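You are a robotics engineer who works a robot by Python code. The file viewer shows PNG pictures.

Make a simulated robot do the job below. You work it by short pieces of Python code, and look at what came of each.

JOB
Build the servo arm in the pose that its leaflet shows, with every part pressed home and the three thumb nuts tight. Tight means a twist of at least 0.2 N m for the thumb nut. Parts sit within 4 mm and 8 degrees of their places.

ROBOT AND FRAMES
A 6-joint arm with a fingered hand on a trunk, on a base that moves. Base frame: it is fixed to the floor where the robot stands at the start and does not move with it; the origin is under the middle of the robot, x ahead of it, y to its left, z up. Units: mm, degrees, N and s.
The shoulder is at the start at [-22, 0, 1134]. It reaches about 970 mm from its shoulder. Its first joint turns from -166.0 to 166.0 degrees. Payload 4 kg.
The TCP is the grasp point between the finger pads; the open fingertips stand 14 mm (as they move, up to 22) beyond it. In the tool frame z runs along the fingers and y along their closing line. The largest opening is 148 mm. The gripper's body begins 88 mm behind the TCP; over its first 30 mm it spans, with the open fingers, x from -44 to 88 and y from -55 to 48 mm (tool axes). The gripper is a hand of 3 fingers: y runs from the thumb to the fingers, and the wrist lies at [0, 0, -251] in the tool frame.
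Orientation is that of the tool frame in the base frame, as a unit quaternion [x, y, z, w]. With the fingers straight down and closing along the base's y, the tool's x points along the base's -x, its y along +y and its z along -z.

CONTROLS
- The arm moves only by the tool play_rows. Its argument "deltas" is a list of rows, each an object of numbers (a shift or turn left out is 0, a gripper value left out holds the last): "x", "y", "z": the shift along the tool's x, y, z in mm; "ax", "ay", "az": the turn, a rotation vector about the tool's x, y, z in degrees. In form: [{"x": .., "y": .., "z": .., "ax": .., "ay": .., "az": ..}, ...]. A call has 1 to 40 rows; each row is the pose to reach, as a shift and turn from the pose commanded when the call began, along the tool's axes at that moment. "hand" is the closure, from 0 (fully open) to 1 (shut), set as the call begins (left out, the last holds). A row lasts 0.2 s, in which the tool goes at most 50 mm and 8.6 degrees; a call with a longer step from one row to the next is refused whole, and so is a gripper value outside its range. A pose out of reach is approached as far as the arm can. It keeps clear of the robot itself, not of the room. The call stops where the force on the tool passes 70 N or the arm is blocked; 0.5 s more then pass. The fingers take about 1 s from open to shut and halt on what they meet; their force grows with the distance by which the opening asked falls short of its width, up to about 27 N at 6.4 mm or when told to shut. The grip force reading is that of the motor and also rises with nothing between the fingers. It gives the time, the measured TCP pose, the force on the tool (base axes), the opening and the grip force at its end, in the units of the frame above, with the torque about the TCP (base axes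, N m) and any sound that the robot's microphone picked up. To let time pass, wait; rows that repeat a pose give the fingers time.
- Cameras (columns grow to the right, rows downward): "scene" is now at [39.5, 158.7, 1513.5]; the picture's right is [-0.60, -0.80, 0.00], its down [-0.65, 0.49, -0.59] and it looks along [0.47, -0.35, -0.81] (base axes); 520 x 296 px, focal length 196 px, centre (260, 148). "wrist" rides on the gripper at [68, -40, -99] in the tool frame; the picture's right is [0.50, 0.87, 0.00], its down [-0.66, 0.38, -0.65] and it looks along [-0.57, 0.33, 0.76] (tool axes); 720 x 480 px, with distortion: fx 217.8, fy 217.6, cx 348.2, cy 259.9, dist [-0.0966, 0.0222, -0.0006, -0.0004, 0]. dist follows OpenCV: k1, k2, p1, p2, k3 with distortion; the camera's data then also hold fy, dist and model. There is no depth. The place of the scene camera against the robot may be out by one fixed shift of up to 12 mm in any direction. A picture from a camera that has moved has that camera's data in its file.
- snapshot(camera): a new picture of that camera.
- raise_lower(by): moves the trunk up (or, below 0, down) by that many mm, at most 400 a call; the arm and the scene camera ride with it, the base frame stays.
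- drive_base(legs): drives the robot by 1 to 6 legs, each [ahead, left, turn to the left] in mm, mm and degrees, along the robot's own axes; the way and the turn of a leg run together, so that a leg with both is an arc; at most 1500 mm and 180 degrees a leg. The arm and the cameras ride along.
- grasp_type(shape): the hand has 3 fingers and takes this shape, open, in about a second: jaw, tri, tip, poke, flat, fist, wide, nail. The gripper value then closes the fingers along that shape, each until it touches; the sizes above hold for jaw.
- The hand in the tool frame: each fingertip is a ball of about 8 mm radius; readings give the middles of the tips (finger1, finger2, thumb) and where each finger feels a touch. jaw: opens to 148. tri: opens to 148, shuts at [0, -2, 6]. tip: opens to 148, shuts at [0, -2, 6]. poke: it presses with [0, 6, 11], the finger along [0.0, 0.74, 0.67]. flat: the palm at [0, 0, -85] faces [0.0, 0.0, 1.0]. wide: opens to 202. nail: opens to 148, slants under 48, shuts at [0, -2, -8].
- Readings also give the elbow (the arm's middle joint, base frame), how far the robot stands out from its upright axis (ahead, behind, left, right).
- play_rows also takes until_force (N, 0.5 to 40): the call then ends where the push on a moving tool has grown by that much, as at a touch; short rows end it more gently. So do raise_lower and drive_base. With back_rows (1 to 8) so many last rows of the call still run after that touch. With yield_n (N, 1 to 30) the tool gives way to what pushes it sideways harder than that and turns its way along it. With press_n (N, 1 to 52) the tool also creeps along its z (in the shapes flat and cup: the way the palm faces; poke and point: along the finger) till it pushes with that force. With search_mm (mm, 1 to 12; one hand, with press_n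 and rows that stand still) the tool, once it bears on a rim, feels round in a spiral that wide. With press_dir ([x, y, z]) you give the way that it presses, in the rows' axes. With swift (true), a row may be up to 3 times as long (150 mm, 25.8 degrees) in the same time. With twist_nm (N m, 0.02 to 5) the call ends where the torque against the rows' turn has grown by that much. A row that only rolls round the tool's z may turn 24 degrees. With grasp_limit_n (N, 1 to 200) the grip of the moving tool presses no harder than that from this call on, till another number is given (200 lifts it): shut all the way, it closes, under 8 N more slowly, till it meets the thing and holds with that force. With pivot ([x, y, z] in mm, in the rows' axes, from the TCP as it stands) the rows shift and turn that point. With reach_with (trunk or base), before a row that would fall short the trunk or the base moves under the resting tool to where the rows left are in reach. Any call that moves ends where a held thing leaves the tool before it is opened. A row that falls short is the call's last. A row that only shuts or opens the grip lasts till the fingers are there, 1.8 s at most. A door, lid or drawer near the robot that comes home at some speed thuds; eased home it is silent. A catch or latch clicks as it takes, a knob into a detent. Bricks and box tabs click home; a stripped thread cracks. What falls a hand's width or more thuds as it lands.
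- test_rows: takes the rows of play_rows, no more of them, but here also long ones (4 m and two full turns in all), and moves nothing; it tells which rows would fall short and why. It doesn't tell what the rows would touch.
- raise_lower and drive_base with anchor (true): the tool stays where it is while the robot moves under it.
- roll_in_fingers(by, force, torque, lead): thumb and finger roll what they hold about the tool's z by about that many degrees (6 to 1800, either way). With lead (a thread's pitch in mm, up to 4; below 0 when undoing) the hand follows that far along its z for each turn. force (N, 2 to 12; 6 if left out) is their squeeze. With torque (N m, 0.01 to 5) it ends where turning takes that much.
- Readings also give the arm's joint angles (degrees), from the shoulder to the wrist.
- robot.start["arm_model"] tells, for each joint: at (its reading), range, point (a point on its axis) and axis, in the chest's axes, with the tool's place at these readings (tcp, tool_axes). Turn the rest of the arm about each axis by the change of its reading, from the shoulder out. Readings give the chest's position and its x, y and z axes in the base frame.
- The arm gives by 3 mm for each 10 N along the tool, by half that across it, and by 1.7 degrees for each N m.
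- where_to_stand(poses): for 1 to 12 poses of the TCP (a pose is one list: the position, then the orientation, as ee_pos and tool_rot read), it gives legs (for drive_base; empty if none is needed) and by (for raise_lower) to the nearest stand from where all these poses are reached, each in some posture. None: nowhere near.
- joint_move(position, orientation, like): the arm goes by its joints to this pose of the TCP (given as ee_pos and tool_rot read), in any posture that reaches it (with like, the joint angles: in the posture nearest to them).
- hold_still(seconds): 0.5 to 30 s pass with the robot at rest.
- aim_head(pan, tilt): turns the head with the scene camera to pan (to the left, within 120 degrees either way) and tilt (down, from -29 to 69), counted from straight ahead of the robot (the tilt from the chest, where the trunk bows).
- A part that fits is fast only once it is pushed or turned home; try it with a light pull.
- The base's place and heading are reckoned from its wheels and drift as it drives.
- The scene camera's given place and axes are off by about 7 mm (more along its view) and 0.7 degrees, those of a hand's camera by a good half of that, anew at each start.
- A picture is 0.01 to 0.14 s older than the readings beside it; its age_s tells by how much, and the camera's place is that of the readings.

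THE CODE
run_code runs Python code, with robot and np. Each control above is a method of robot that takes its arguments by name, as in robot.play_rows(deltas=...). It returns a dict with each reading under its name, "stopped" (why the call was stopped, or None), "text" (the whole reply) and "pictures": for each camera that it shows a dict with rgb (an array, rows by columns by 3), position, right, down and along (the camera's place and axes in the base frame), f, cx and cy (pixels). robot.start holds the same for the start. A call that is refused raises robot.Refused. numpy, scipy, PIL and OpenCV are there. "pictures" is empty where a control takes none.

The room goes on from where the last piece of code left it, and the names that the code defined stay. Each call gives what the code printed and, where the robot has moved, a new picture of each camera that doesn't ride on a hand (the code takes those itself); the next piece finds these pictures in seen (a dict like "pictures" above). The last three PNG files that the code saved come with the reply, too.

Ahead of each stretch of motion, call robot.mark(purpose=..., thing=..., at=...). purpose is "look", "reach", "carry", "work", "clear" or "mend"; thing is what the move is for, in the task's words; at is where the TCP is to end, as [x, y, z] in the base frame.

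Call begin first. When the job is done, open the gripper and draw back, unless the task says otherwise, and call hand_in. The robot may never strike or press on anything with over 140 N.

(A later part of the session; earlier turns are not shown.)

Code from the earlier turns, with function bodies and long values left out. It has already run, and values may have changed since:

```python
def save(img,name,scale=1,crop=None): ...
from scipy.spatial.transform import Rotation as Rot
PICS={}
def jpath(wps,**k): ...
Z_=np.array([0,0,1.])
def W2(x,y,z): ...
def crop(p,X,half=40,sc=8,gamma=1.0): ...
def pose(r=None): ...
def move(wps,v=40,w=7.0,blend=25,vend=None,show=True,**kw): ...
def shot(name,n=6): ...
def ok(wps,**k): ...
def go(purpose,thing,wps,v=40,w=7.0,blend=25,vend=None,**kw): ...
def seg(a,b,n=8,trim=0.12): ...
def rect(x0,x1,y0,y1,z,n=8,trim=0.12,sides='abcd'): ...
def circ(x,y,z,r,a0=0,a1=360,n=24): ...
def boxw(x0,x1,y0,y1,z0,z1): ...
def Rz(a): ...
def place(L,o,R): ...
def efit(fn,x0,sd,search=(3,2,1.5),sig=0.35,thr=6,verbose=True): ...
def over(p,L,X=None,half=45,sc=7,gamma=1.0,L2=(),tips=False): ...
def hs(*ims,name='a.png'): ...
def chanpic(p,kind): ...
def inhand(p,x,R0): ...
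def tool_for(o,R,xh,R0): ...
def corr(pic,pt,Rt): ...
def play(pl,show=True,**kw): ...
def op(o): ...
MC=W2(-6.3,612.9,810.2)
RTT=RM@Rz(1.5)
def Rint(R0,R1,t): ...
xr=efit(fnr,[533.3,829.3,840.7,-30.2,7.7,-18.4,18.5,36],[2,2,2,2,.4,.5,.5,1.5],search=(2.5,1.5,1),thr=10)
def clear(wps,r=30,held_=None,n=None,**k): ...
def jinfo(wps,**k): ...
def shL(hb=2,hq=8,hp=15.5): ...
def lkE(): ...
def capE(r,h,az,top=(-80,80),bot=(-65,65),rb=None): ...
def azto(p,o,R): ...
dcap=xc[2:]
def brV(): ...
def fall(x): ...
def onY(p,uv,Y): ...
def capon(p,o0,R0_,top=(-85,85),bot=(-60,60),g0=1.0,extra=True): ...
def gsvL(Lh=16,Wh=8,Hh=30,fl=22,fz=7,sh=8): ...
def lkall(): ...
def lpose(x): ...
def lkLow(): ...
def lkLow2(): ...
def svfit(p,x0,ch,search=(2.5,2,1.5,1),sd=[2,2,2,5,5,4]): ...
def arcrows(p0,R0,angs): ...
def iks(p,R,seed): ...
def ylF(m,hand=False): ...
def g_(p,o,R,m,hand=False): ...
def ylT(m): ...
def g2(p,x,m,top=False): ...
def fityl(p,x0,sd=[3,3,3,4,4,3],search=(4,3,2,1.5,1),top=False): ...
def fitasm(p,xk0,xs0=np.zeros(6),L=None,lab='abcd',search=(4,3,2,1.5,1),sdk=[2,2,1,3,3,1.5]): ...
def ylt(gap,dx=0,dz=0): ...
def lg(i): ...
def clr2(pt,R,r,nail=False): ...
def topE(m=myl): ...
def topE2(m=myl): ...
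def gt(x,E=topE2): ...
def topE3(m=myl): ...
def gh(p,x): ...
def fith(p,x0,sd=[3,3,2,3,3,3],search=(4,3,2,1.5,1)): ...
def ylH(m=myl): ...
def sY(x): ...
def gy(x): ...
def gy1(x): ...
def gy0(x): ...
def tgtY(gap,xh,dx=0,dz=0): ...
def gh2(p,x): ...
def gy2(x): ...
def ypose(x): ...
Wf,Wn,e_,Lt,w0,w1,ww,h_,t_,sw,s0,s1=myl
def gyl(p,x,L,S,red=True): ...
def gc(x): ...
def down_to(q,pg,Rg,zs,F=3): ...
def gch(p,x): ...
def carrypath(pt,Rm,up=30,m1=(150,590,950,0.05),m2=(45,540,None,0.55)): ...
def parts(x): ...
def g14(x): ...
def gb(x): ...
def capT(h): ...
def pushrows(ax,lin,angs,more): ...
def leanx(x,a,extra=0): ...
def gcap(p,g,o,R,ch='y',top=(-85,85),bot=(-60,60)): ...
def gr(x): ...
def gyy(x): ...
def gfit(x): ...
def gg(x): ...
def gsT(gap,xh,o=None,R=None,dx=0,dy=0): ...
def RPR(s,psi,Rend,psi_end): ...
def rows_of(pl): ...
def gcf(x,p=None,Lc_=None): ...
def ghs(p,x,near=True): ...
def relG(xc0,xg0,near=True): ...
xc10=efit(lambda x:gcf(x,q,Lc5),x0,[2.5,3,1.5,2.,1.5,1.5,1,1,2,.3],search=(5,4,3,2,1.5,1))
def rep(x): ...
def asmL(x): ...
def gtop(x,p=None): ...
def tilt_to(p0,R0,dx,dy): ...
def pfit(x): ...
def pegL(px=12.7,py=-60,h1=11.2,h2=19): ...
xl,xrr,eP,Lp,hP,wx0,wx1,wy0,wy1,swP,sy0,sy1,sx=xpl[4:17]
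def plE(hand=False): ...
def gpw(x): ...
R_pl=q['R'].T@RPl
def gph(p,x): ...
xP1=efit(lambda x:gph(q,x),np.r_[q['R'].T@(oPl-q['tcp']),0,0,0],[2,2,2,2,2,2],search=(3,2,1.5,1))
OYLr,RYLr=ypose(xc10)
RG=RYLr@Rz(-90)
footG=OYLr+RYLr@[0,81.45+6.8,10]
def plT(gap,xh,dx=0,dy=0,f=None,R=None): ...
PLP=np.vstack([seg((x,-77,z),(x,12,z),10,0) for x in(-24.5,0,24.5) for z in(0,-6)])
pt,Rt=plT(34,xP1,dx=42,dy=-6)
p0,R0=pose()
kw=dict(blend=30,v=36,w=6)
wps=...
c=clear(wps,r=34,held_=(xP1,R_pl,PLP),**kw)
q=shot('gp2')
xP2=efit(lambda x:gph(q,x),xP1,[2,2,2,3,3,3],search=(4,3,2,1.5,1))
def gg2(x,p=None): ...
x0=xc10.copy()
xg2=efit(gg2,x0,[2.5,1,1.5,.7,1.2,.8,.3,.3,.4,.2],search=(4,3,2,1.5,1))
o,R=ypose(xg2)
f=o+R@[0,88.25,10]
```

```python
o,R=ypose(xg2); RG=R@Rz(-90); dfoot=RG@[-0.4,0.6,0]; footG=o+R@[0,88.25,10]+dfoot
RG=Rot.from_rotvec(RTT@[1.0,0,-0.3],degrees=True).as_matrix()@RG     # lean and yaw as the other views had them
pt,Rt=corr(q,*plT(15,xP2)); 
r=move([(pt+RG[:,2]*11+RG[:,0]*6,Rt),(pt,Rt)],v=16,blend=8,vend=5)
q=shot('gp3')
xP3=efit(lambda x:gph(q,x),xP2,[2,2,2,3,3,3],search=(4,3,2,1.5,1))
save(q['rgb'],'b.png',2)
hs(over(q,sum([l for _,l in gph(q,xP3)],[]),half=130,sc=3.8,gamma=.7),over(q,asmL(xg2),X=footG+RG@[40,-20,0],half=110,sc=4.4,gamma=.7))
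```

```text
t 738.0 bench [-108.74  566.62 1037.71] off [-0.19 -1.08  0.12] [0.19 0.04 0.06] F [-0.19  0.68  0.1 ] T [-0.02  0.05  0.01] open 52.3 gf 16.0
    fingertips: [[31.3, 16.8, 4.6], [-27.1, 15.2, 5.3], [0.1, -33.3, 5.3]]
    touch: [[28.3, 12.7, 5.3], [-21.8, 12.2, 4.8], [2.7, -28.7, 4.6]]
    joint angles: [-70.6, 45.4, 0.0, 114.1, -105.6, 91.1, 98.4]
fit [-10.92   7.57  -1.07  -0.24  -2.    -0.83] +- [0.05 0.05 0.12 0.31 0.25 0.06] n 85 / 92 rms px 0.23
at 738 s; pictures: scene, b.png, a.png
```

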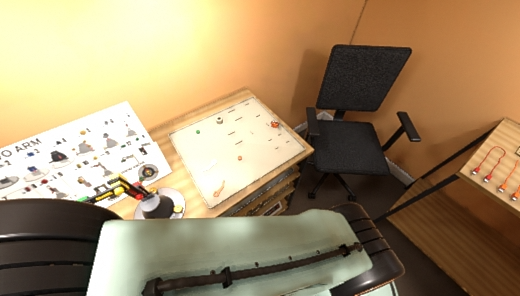

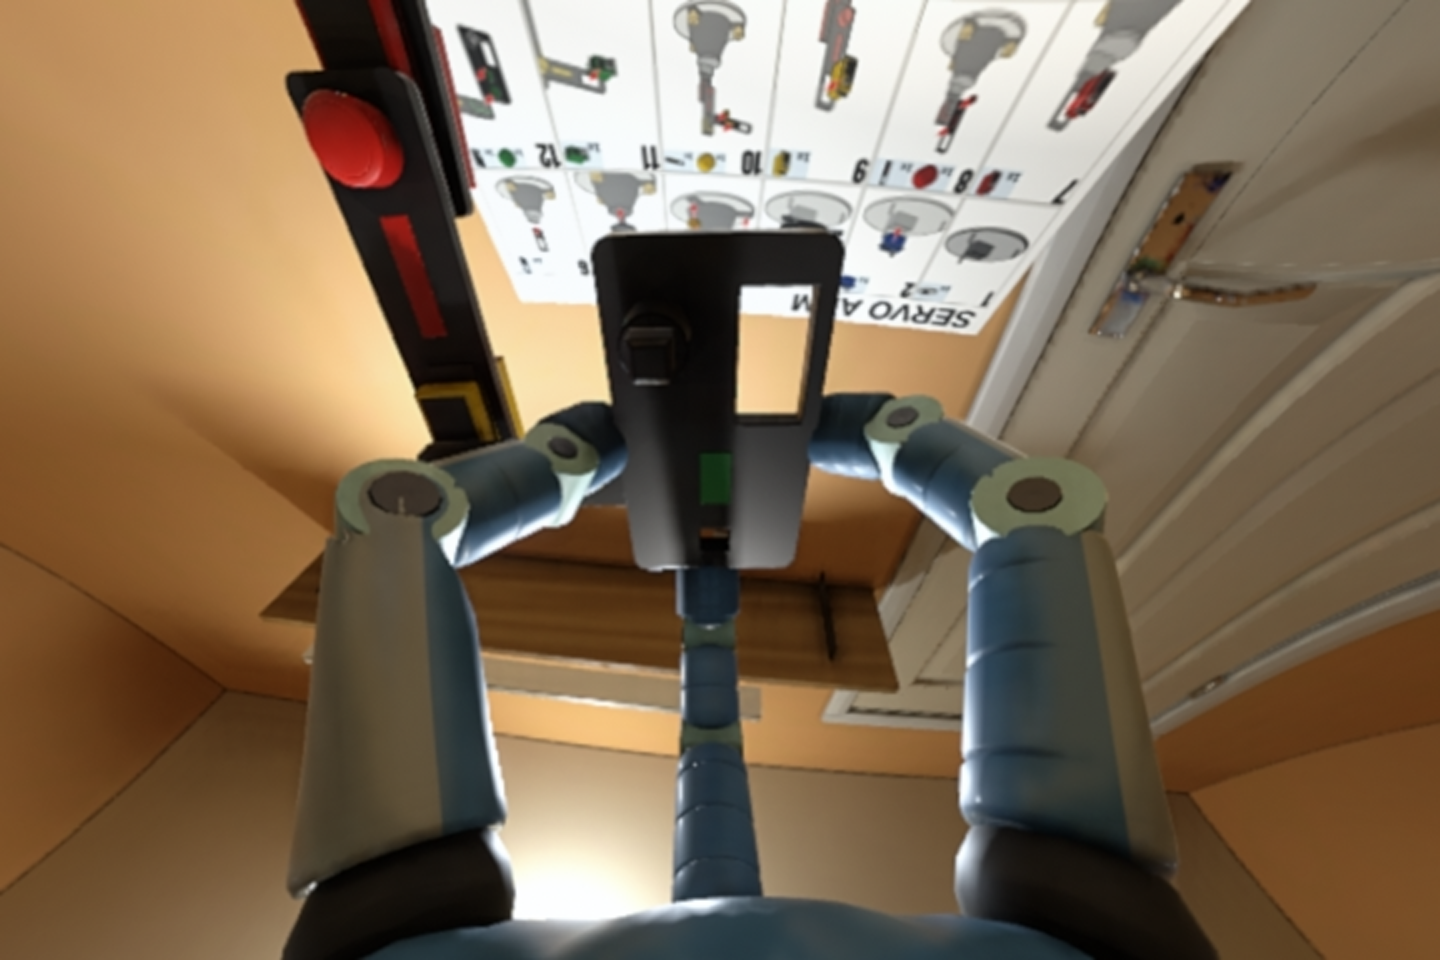

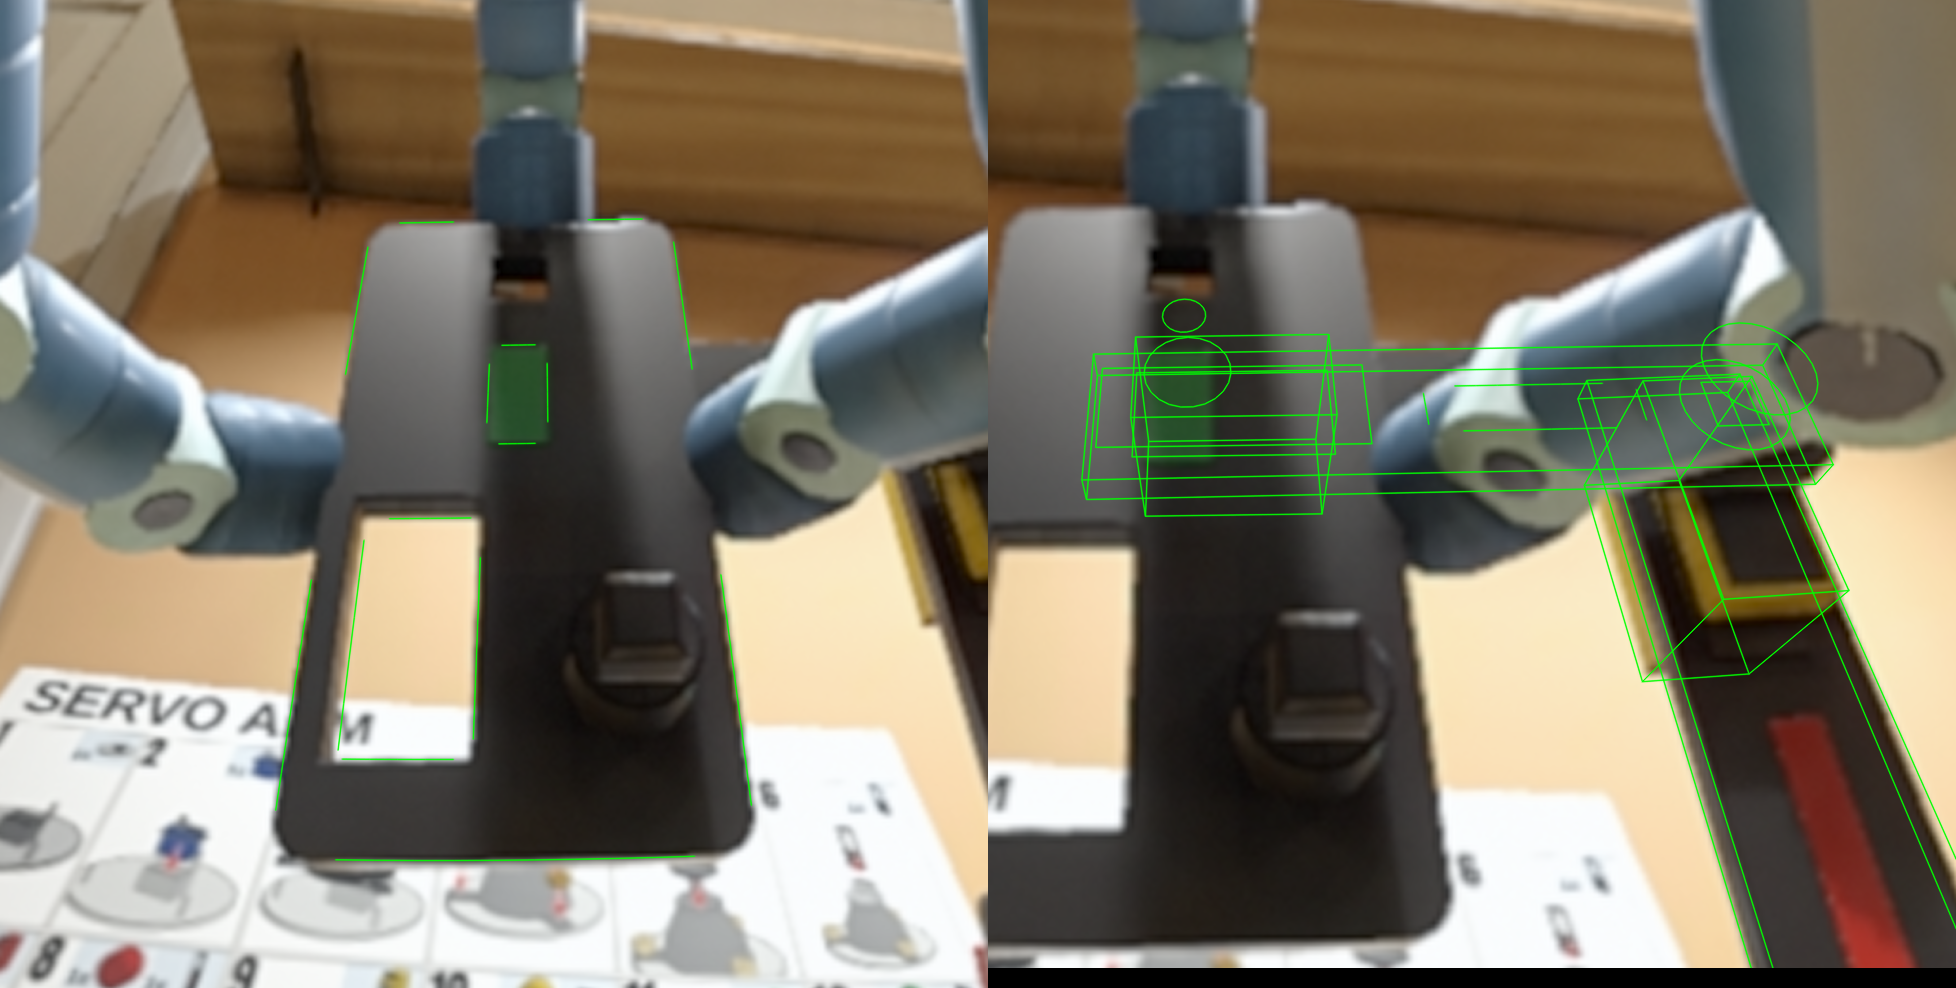

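```python
def gg3(x,p=None):
    p=q if p is None else p
    o,R,os_,Rr,ol=parts(x)
    return [(chanpic(p,'r'),place(lkE()[1],ol,Rr)+place(capE(*dcap,azto(p,ol,Rr)),ol+Rr@[0,0,9.9],Rr)),(p,place([seg((15,5,-.3),(15,65,-.3),14,0),seg((-15,25,-5.7),(-15,60,-5.7),10,0)],ol,Rr)+place([seg((12.5,47,-.3),(12.5,58,-.3),8,0)],o,R)),(chanpic(p,'y'),place([seg((-6,xr[5],.3),(6,xr[5],.3),6,0),seg((-xr[4],-17,.3),(-xr[4],-6,.3),6,0)],os_,Rr))]
xg3=efit(gg3,xg2,[2,1,1.5,.7,1.2,.8,.3,.3,.4,.2],search=(4,3,2,1.5,1)); rep(xg3)
xgj=efit(lambda x:gg3(x)+gg2(x,PICS['gp2']),xg2,[2,3,2,1.5,1.2,.8,.3,.3,.4,.2],search=(4,3,2,1.5,1)); rep(xgj)
oh,Rh=inhand(q,xP3,R_pl)
for x in (xg2,xg3,xgj):
    o,R=ypose(x); f=o+R@[0,88.25,10]; print(RTT.T@(f-MC),'rel',RG.T@(oh-f))
print('vs footG',RG.T@(oh-footG),Rot.from_matrix(RG.T@Rh).as_rotvec(degrees=True))
hs(over(q,sum([l for _,l in gg3(xg3)],[]),half=125,sc=3.8,gamma=.6),crop(q,oh,20,22,.5)[0])
```

```text
fit [-2.49  2.64  1.21 -2.45 -0.63  0.32  0.19  0.12  1.15 -0.19] +- [0.31 0.43 0.13 0.43 0.38 0.32 0.28 0.27 0.3  0.19] n 97 / 106 rms px 0.19
yellow hole [ -8.63 -22.85 244.28] red hole [ -3.3   -6.49 148.91] red rot [-0.38 -3.13 -0.38] yellow rot [-0.56 -1.99 -0.52]
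fit [-3.61  1.07  0.64 -0.96 -1.95  0.6   0.27  0.25  1.08 -0.26] +- [0.14 0.22 0.06 0.28 0.19 0.23 0.27 0.23 0.24 0.19] n 185 / 204 rms px 0.21
yellow hole [ -9.75 -24.42 243.71] red hole [ -2.5   -5.47 148.96] red rot [ 1.21 -4.37  0.01] yellow rot [ 0.95 -3.29 -0.23]
[-98.58 -33.27 239.5 ] rel [-0.06  1.58 22.32]
[-96.91 -32.07 241.31] rel [-1.79 -0.13 23.58]
[-97.89 -34.02 238.48] rel [-0.72  2.61 21.57]
vs footG [ 0.34  0.98 22.33] [0.09 0.48 0.29]
at 738 s; pictures: a.png
```

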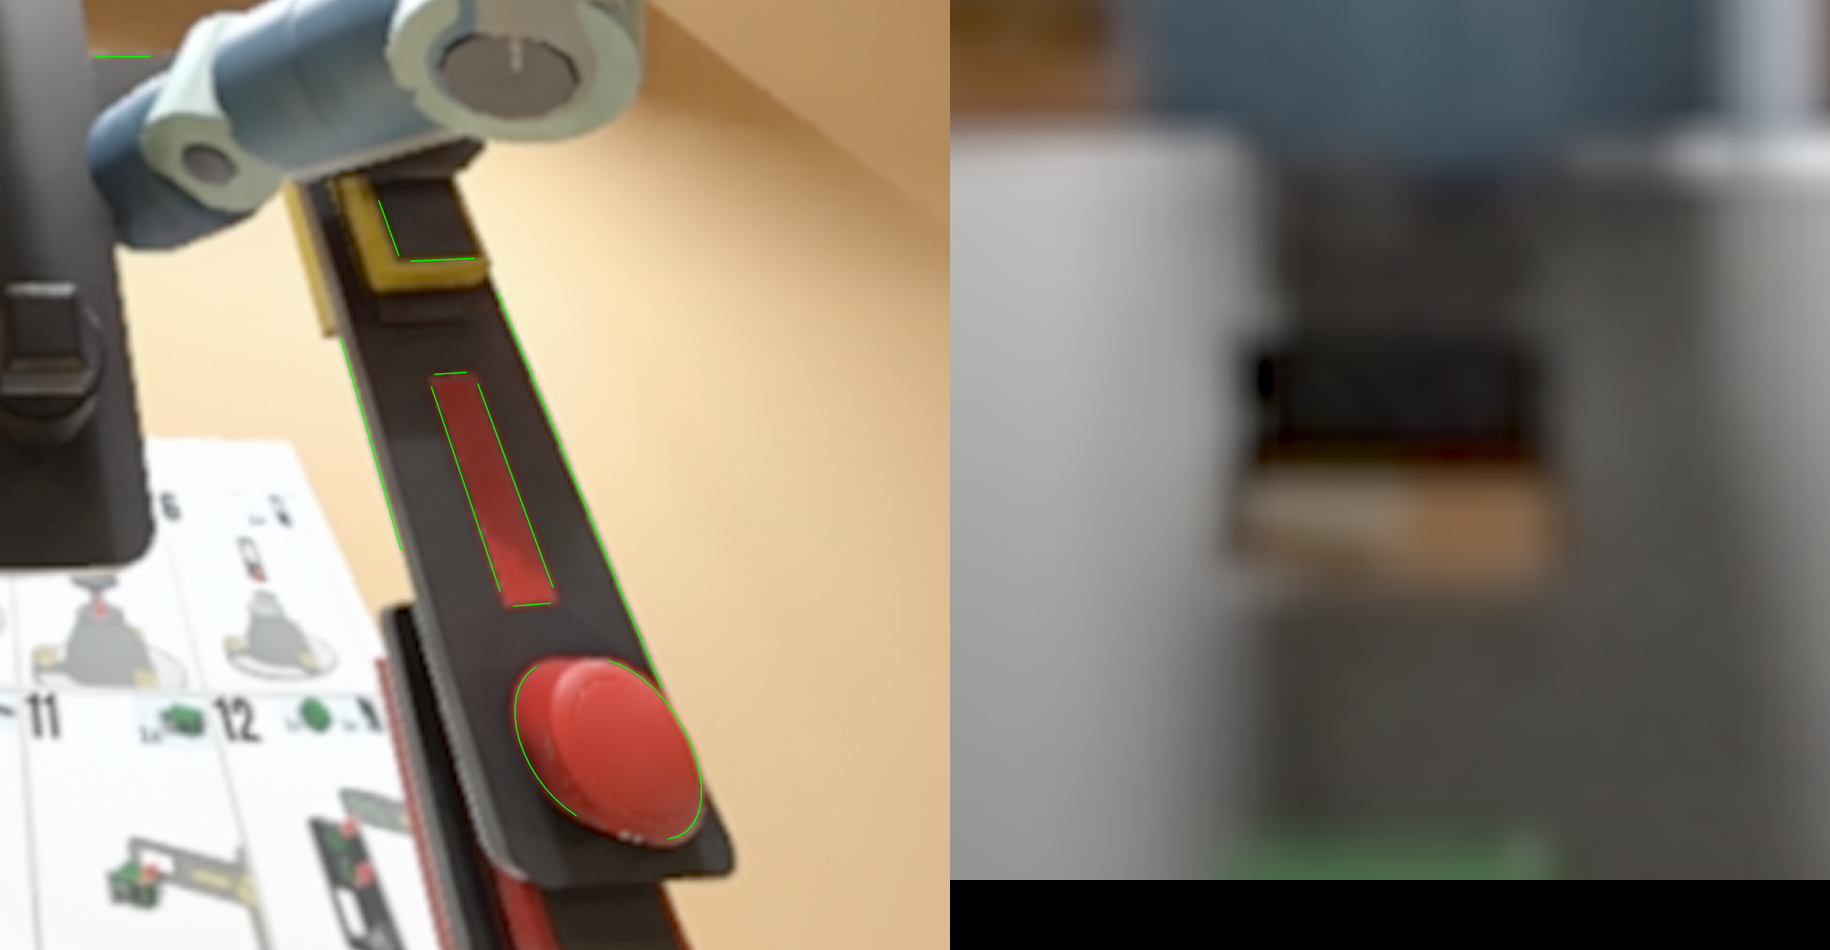

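```python
p0,R0=pose(); ax=-RG[:,2]; lat=RG@[0,-0.8,0]
r=play([(p0+lat+ax*s,R0) for s in (1,2.5,4.3,6.2,8)],until_force=2.5)
q=shot('gp4')
xP4=efit(lambda x:gph(q,x),xP3,[2,2,2,3,3,3],search=(4,3,2,1.5,1))
xg4=efit(gg3,xg3,[2,3,1,1,1.2,.8,.3,.3,.4,.2],search=(7,5,4,3,2,1.5,1)); rep(xg4)
oh,Rh=inhand(q,xP4,R_pl); print('vs footG',RG.T@(oh-footG))
hs(over(q,sum([l for _,l in gg3(xg4)],[]),half=125,sc=3.8,gamma=.6),over(q,place(rect(-hP,hP,-hP,hP,0,2,0),oh,Rh),X=oh,half=20,sc=22,gamma=.5,L2=[circ(0,0,14,3)@RG.T+footG]))
```

```text
t 739.2 bench [-108.33  573.84 1035.93] off [-0.69 -1.82 -1.  ] [ 0.17 -0.    0.09] F [ 1.18 -0.55 -0.5 ] T [ 0.    0.   -0.02] open 52.2 gf 15.6
    fingertips: [[31.6, 15.8, 4.7], [-27.1, 15.2, 5.3], [0.1, -33.3, 5.3]]
    touch: [[28.8, 11.7, 5.1], [-22.2, 11.8, 4.6], [2.3, -29.3, 5.2]]
    joint angles: [-69.7, 45.6, 0.0, 113.7, -106.5, 90.7, 98.2]
fit [-10.61   7.51  -0.89  -0.52  -1.77  -1.25] +- [0.05 0.06 0.1  0.3  0.19 0.06] n 83 / 92 rms px 0.22
fit [-1.62  3.45  1.03 -3.51  0.58  0.84  0.03 -0.03  1.46 -0.06] +- [0.3  0.42 0.11 0.45 0.39 0.31 0.29 0.27 0.32 0.19] n 97 / 106 rms px 0.2
yellow hole [ -7.75 -22.04 244.1 ] red hole [ -4.02  -7.55 148.33] red rot [-1.59 -2.24 -0.  ] yellow rot [-1.62 -0.78  0.  ]
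vs footG [-0.25 -0.98 14.8 ]
at 739 s; pictures: scene, a.png
```

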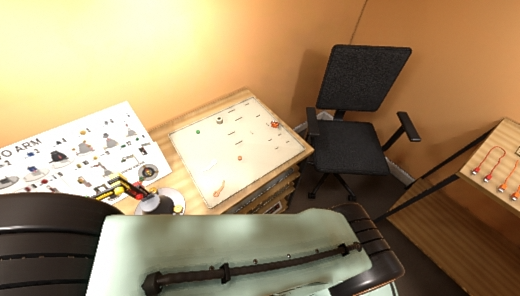

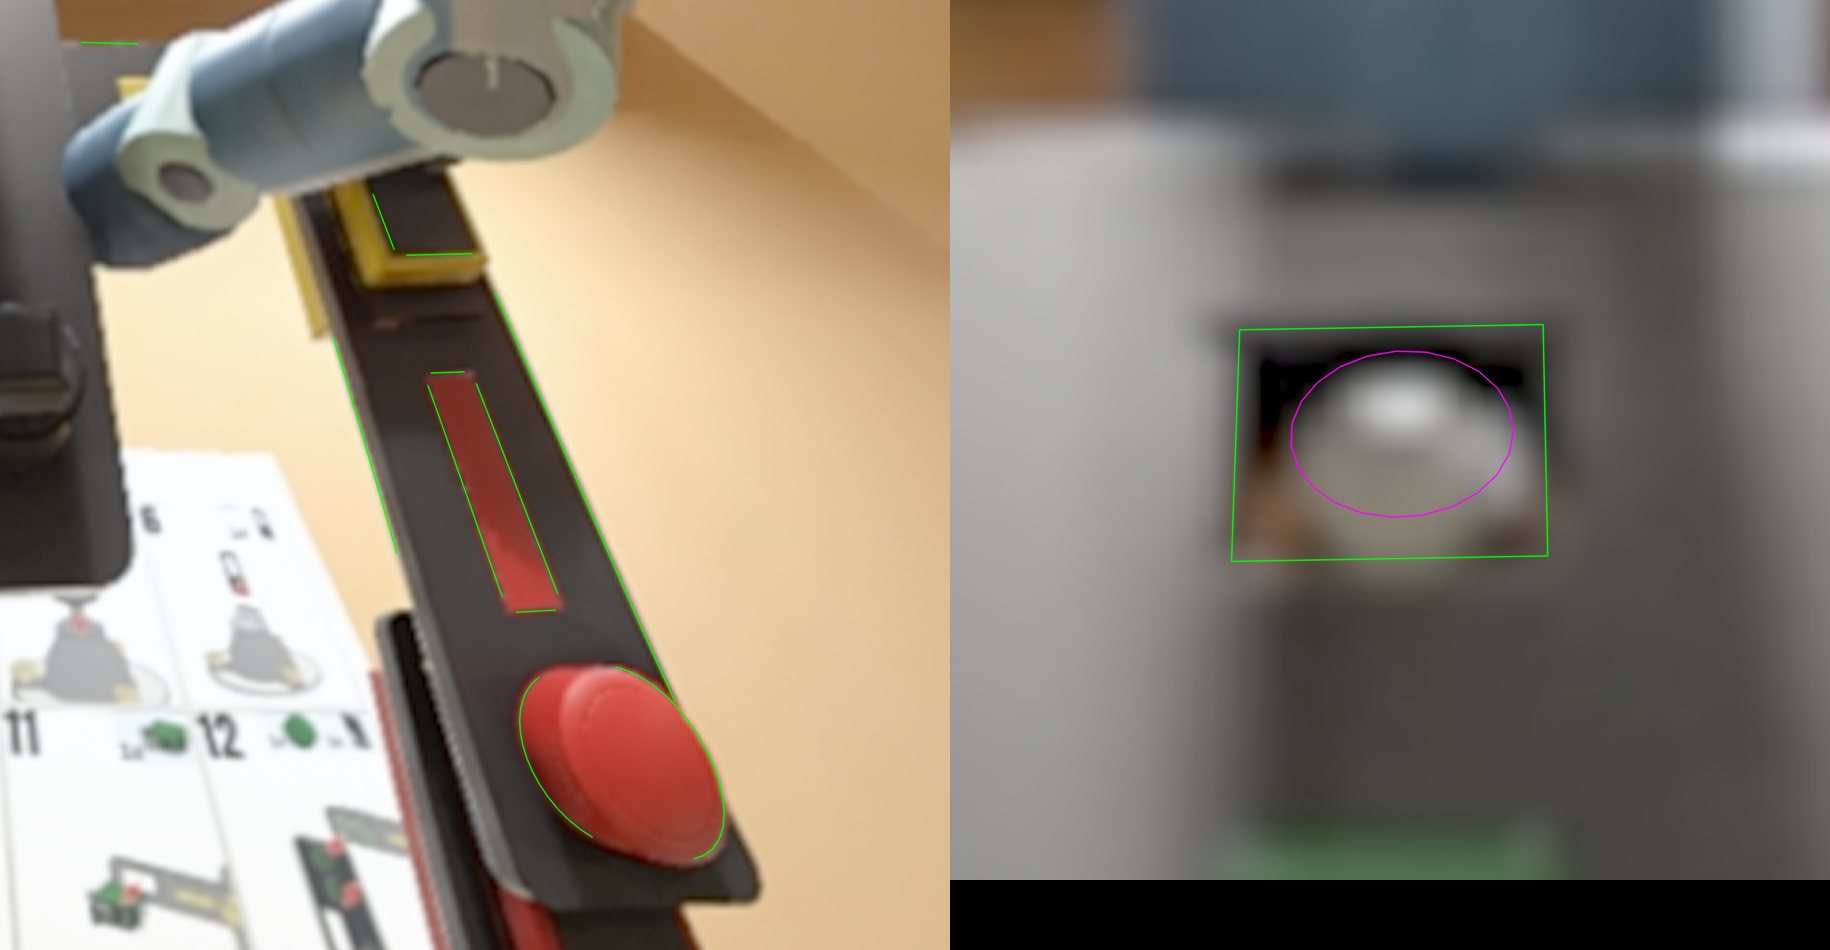

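```python
p0,R0=pose(); lat=RG@[0.3,0.7,0]
pl=[(p0+lat+ax*s,R0) for s in (0.8,2.2,3.8,5.5,7.2)]
pl+=arcrows(pl[-1][0],R0,[1,2,3,3.9,4.7]); pe,Re=pl[-1]; ax2=Re@R0.T@ax
pl+=[(pe+ax2*s+Z_*0.2*s,Re) for s in (1.2,2.4,3.6,4.8,6,7,8,9)]
plP=pl
robot.mark(purpose='work',thing='green-stripe plate',at=[float(v) for v in pe])
r=play(pl,until_force=4.5)
q=shot('gp5')
xP5=efit(lambda x:gph(q,x),xP4,[2,2,2,3,3,3],search=(4,3,2,1.5,1))
xg5=efit(gg3,leanx(xg4,6),[2,3,1,1,1.2,.8,.3,.3,.4,.2],search=(8,6,5,4,3,2,1.5,1)); rep(xg5)
oh,Rh=inhand(q,xP5,R_pl); o,R=ypose(xg5); print('rel',(R@Rz(-90)).T@(oh-o-R@[0,88.25,10]))
hs(over(q,sum([l for _,l in gg3(xg5)],[]),half=125,sc=3.8,gamma=.6),over(q,place(rect(-hP,hP,-hP,hP,0,2,0),oh,Rh),X=oh,half=20,sc=22,gamma=.5,L2=[circ(0,0,6.8,3)@Rh.T+oh]))
```

```text
t 743.2 bench [-105.74  596.37 1041.92] off [-0.71 -1.88 -0.09] [ 0.05  0.18 -0.27] F [-1.02 -2.96  0.4 ] T [ 0.    0.05 -0.22] open 52.2 gf 15.9
    fingertips: [[31.6, 15.8, 4.7], [-26.1, 13.7, 4.8], [-0.5, -33.0, 6.2]]
    touch: [[28.0, 11.9, 5.1], [-22.0, 11.1, 5.3], [1.9, -28.8, 5.7]]
    joint angles: [-67.3, 42.1, 0.0, 113.1, -106.4, 84.3, 94.7]
    heard: snap
    stopped in row 17: the force on the tool changed by as much as was asked; the commanded pose now lies on the row's line, as far along as the tool got
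fit [-10.13   6.88  -1.7    1.51  -3.72  -0.81] +- [0.05 0.06 0.1  0.3  0.2  0.07] n 79 / 92 rms px 0.22
fit [-1.37 19.36  5.02 -9.51  1.18 -0.71  0.05 -0.12  1.16 -0.12] +- [0.3  0.38 0.07 0.42 0.38 0.3  0.29 0.27 0.31 0.19] n 95 / 106 rms px 0.18
yellow hole [ -7.51  -6.13 248.09] red hole [ -4.86  -1.86 151.31] red rot [-7.61 -1.41 -1.52] yellow rot [-7.64 -0.25 -1.48]
rel [-2.69 -6.   11.16]
at 743 s; pictures: scene, a.png
```

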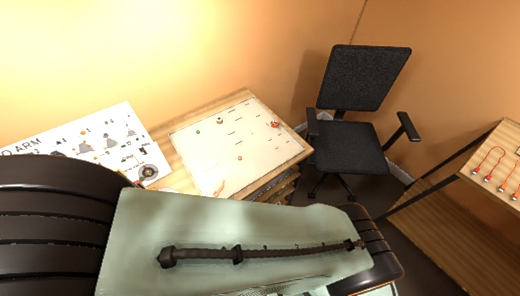

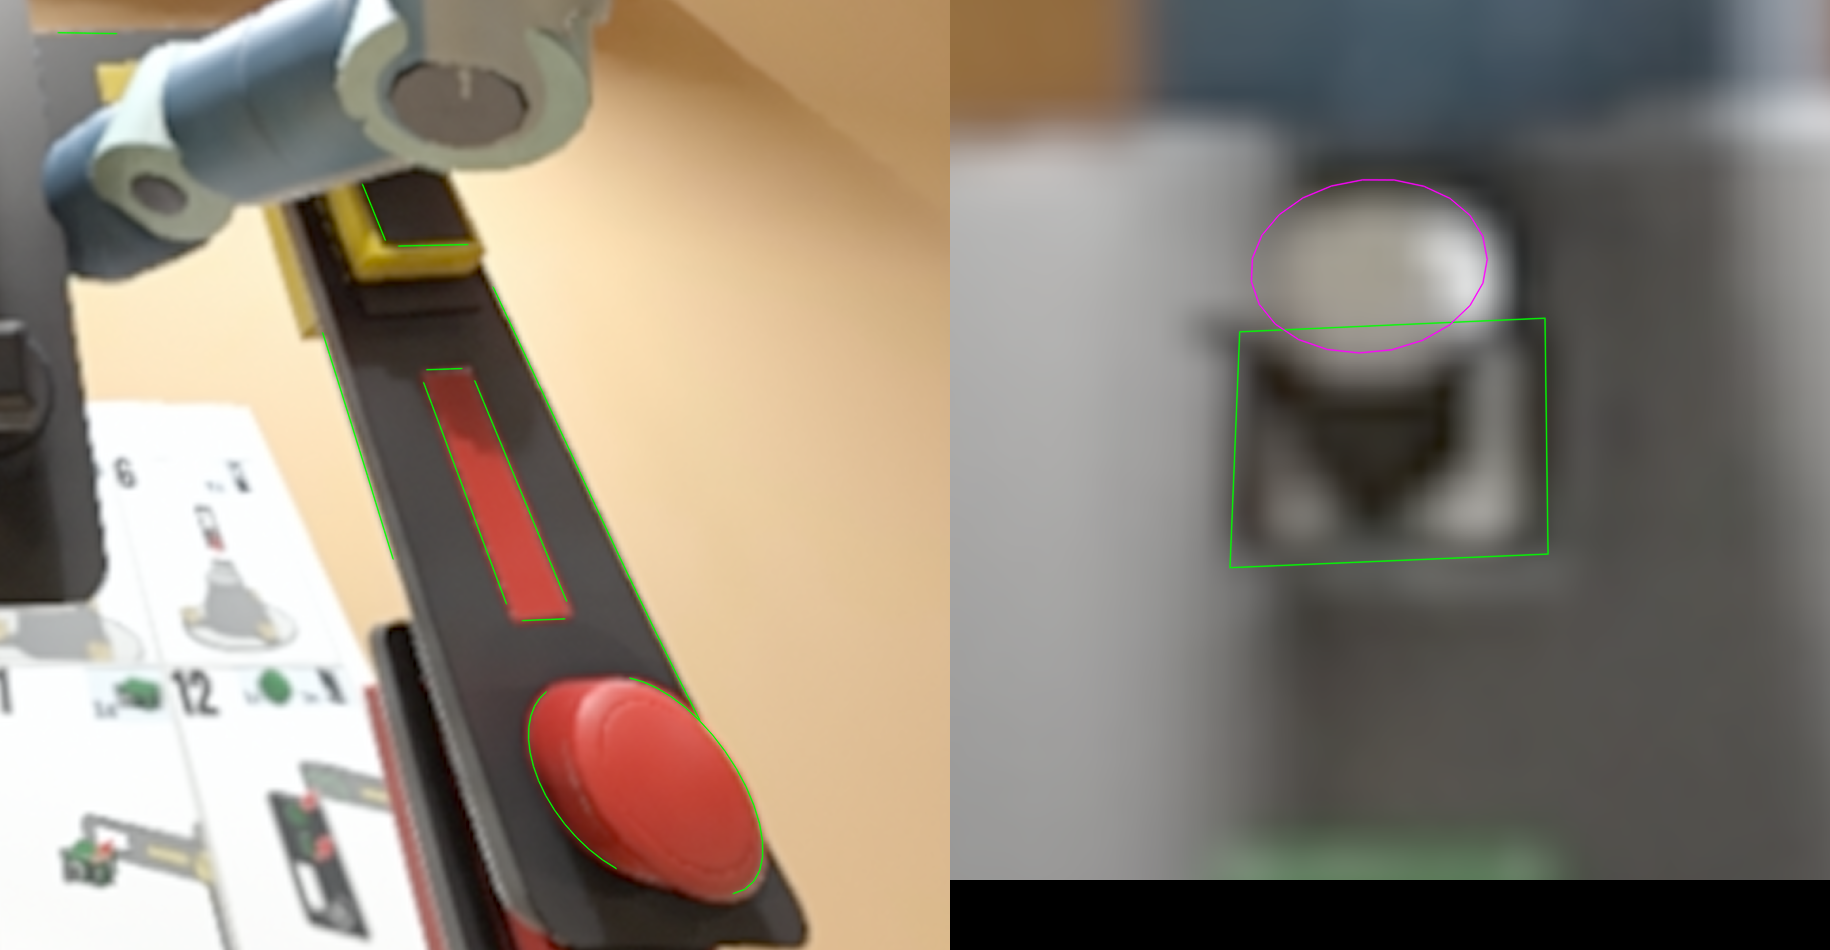

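```python
robot.mark(purpose='clear',thing='green-stripe plate',at=[float(v) for v in plP[4][0]-ax*48])
r=play([plP[i] for i in (14,11,9,7,5,4)])
p0,R0=pose()
r=play([(p0-ax*s,R0) for s in (0.3,1,4,14,28,40,46)],hand=op(72))
q=shot('gp6'); save(q['rgb'],'b.png',2)
OPL=footG+RG@[0,0,7.2]; RPLm=RG.copy()
def ppose(x): return OPL+RTT@x[:3],Rot.from_rotvec(RTT@x[3:6],degrees=True).as_matrix()@RPLm
def plL(): return boxw(xl,xrr,-Lp,eP,-6,0)+rect(wx0,wx1,wy0,wy1,0,2,0)+rect(-swP,swP,sy0,sy1,.2,2,0)+[circ(0,0,6.8,3)]+pegL(13,-59.7,11.2,18.5)
hs(over(q,place(plL(),*ppose(np.zeros(6))),half=90,sc=6,gamma=.7))
```

```text
t 744.6 bench [-107.15  582.16 1037.56] off [-0.56 -0.62 -0.19] [-0.24  0.13 -0.01] F [ 0.08 -0.59 -0.3 ] T [-0.    0.01 -0.11] open 52.2 gf 16.2
    fingertips: [[31.6, 15.8, 4.7], [-26.7, 14.1, 5.1], [-0.5, -33.0, 6.2]]
    touch: [[29.3, 12.1, 5.0], [-21.9, 11.1, 4.7], [1.7, -28.8, 6.2]]
    joint angles: [-68.8, 45.2, 0.0, 113.3, -107.0, 89.9, 97.7]
t 747.1 bench [-111.33  537.15 1037.05] off [0.25 0.11 0.05] [-0.27  0.1   0.09] F [-0.42 -0.66  0.  ] T [ 0.   -0.02 -0.01] open 72.2 gf 0.0
    fingertips: [[37.4, 22.0, 6.5], [-37.6, 21.8, 6.0], [-0.5, -44.5, 5.5]]
    joint angles: [-74.3, 45.4, 0.0, 115.2, -101.9, 92.2, 99.1]
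at 747 s; pictures: scene, b.png, a.png
```

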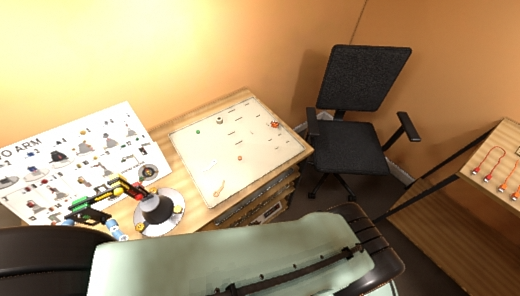

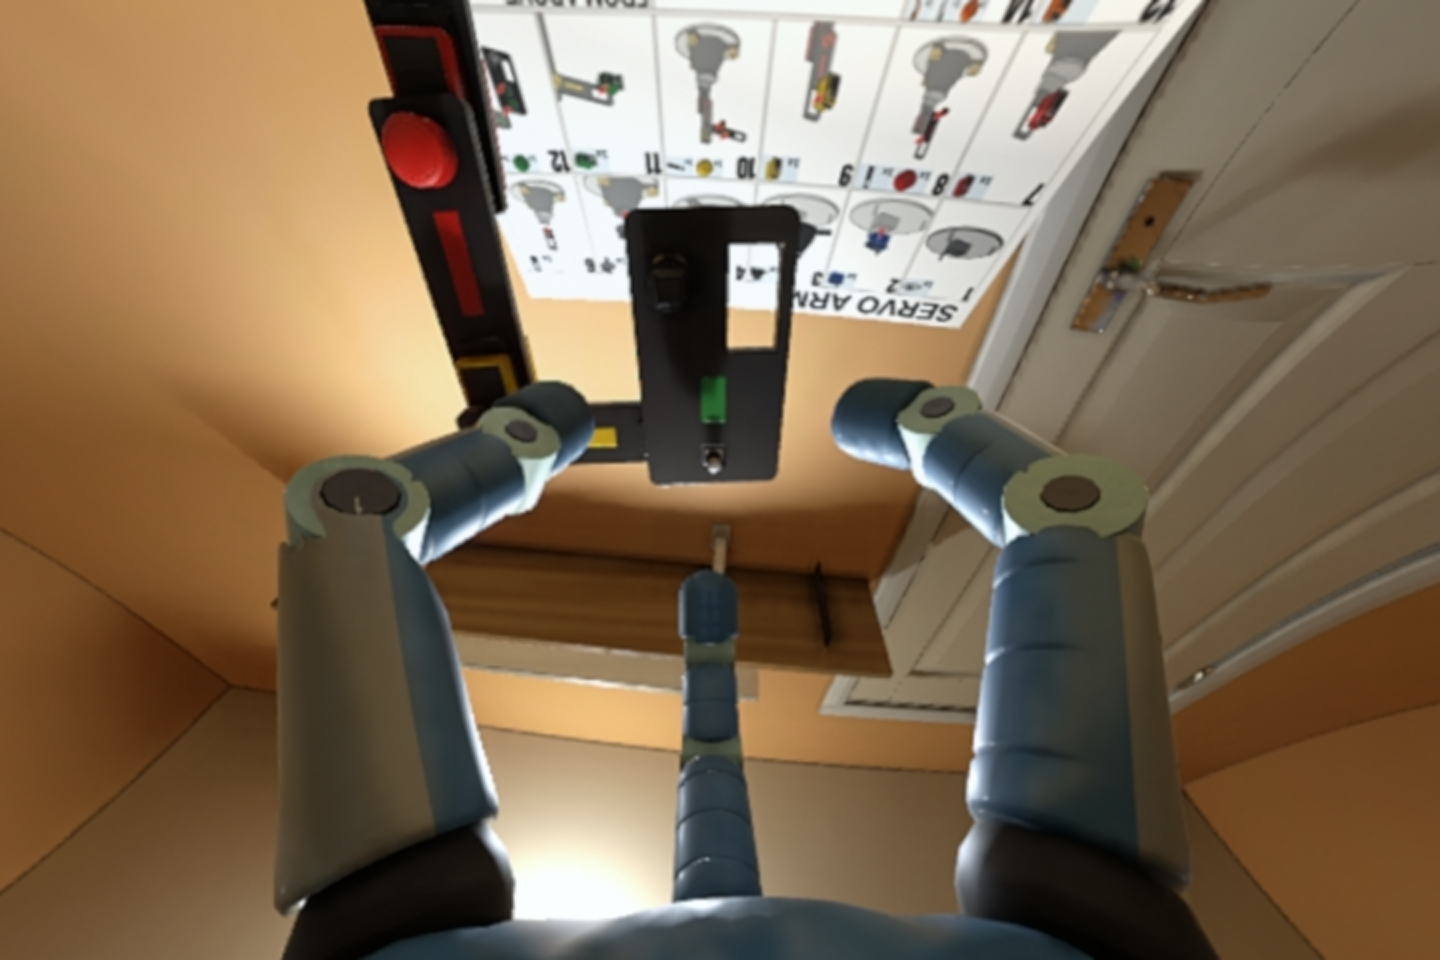

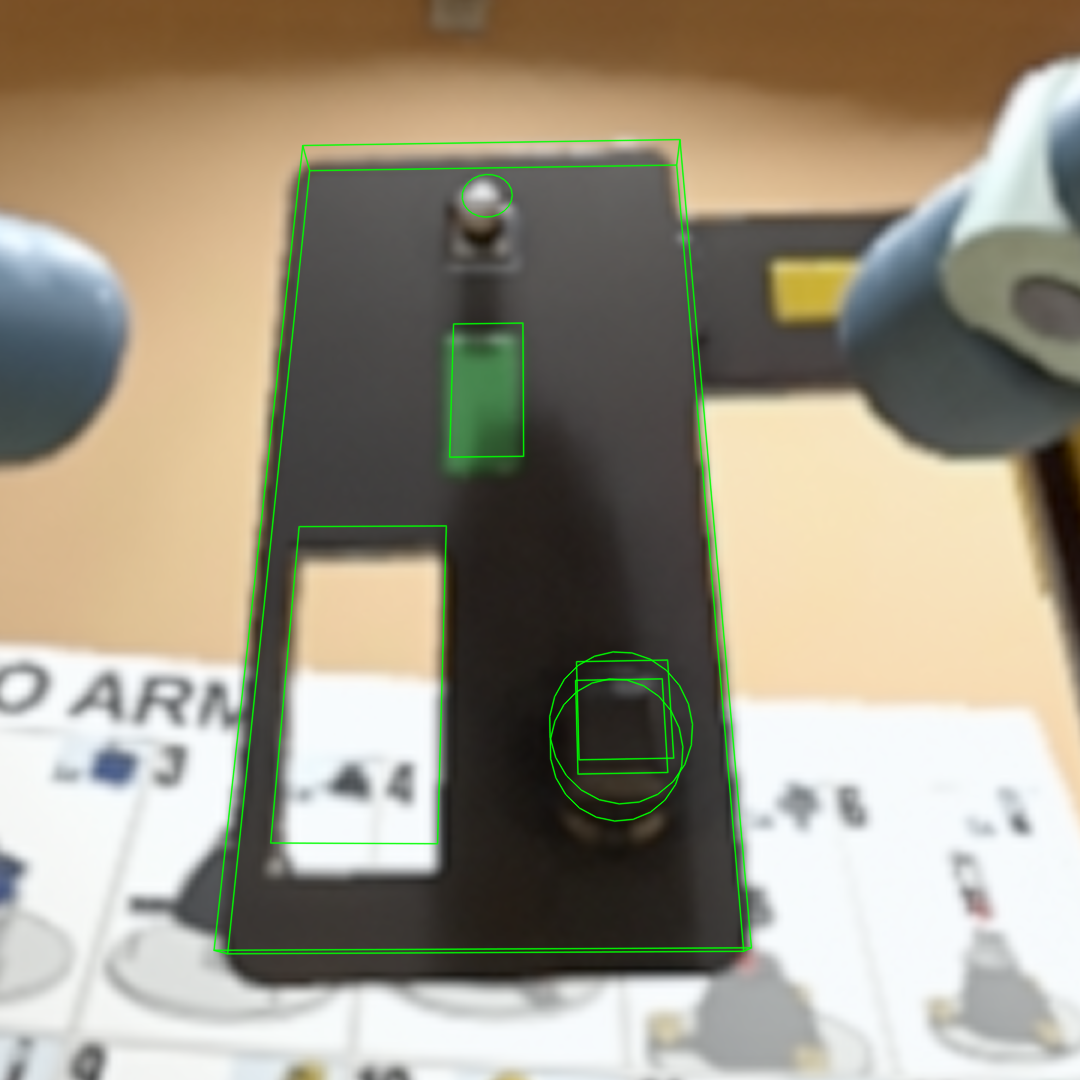

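```python
import inspect
names='pose meas sync plan ok go move play release_go line grip still shape op clo Rd Rz Rint lean pitchR corr tool_for inhand heldpts jpath jinfo clear clr2 carrypath RPR down_to pushrows arcrows tilt_to wiggle shot fproj onz tri pick topview multi crop over hs save efit chanpic seg rect circ boxw place onb gsvL shL capL capE azto gch gcap graspA ypose parts rep leanx asmL gcf gg2 gg3 gtop relG ghs gph plT ppose plL plE pegL T2 W2 rows_of rectify'.split()
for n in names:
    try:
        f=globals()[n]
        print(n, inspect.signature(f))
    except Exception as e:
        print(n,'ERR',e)
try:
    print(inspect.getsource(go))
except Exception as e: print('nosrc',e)
```

```text
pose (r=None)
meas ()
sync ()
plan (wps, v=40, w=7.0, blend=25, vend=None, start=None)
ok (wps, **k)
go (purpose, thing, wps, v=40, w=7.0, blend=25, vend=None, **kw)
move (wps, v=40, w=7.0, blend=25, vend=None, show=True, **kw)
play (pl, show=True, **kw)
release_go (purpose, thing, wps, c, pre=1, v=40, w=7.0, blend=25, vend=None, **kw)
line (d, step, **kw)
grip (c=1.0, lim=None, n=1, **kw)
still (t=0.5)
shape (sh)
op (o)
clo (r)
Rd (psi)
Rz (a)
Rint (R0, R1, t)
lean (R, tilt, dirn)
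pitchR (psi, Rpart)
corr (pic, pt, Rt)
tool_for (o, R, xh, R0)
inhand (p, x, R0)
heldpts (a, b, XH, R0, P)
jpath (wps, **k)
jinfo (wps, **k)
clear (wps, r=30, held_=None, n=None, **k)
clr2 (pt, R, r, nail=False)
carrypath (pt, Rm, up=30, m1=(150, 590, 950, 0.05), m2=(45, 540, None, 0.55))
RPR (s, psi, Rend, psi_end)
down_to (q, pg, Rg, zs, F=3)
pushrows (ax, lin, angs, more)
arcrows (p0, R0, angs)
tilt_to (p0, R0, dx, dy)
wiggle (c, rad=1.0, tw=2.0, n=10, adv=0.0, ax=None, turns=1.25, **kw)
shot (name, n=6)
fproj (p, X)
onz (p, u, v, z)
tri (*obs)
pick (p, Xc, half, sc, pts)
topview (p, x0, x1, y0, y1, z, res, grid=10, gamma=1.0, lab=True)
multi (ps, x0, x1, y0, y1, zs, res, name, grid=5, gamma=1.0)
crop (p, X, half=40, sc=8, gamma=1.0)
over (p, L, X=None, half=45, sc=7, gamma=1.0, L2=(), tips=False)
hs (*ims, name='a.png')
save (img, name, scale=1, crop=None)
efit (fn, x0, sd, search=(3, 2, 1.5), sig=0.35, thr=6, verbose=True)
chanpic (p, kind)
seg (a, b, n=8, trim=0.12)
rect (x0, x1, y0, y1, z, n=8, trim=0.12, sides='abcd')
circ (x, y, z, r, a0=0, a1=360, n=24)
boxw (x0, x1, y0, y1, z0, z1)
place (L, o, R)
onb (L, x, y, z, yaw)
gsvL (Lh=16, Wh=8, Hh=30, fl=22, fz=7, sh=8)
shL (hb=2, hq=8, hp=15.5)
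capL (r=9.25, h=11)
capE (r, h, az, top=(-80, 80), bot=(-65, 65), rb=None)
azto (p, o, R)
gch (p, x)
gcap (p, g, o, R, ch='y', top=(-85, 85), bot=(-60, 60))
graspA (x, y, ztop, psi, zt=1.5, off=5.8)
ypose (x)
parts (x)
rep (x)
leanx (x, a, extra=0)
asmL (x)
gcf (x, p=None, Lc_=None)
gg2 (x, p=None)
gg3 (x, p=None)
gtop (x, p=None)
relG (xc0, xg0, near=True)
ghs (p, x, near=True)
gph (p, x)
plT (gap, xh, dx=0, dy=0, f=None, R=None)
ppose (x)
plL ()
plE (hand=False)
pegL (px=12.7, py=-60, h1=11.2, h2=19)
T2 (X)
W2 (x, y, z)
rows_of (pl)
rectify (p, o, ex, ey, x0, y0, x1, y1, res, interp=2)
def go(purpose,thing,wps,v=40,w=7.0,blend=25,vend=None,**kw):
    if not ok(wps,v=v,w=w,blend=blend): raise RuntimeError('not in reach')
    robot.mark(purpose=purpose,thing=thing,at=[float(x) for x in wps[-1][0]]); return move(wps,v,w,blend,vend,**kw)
at 747 s; pictures: none, as the robot has not moved
```

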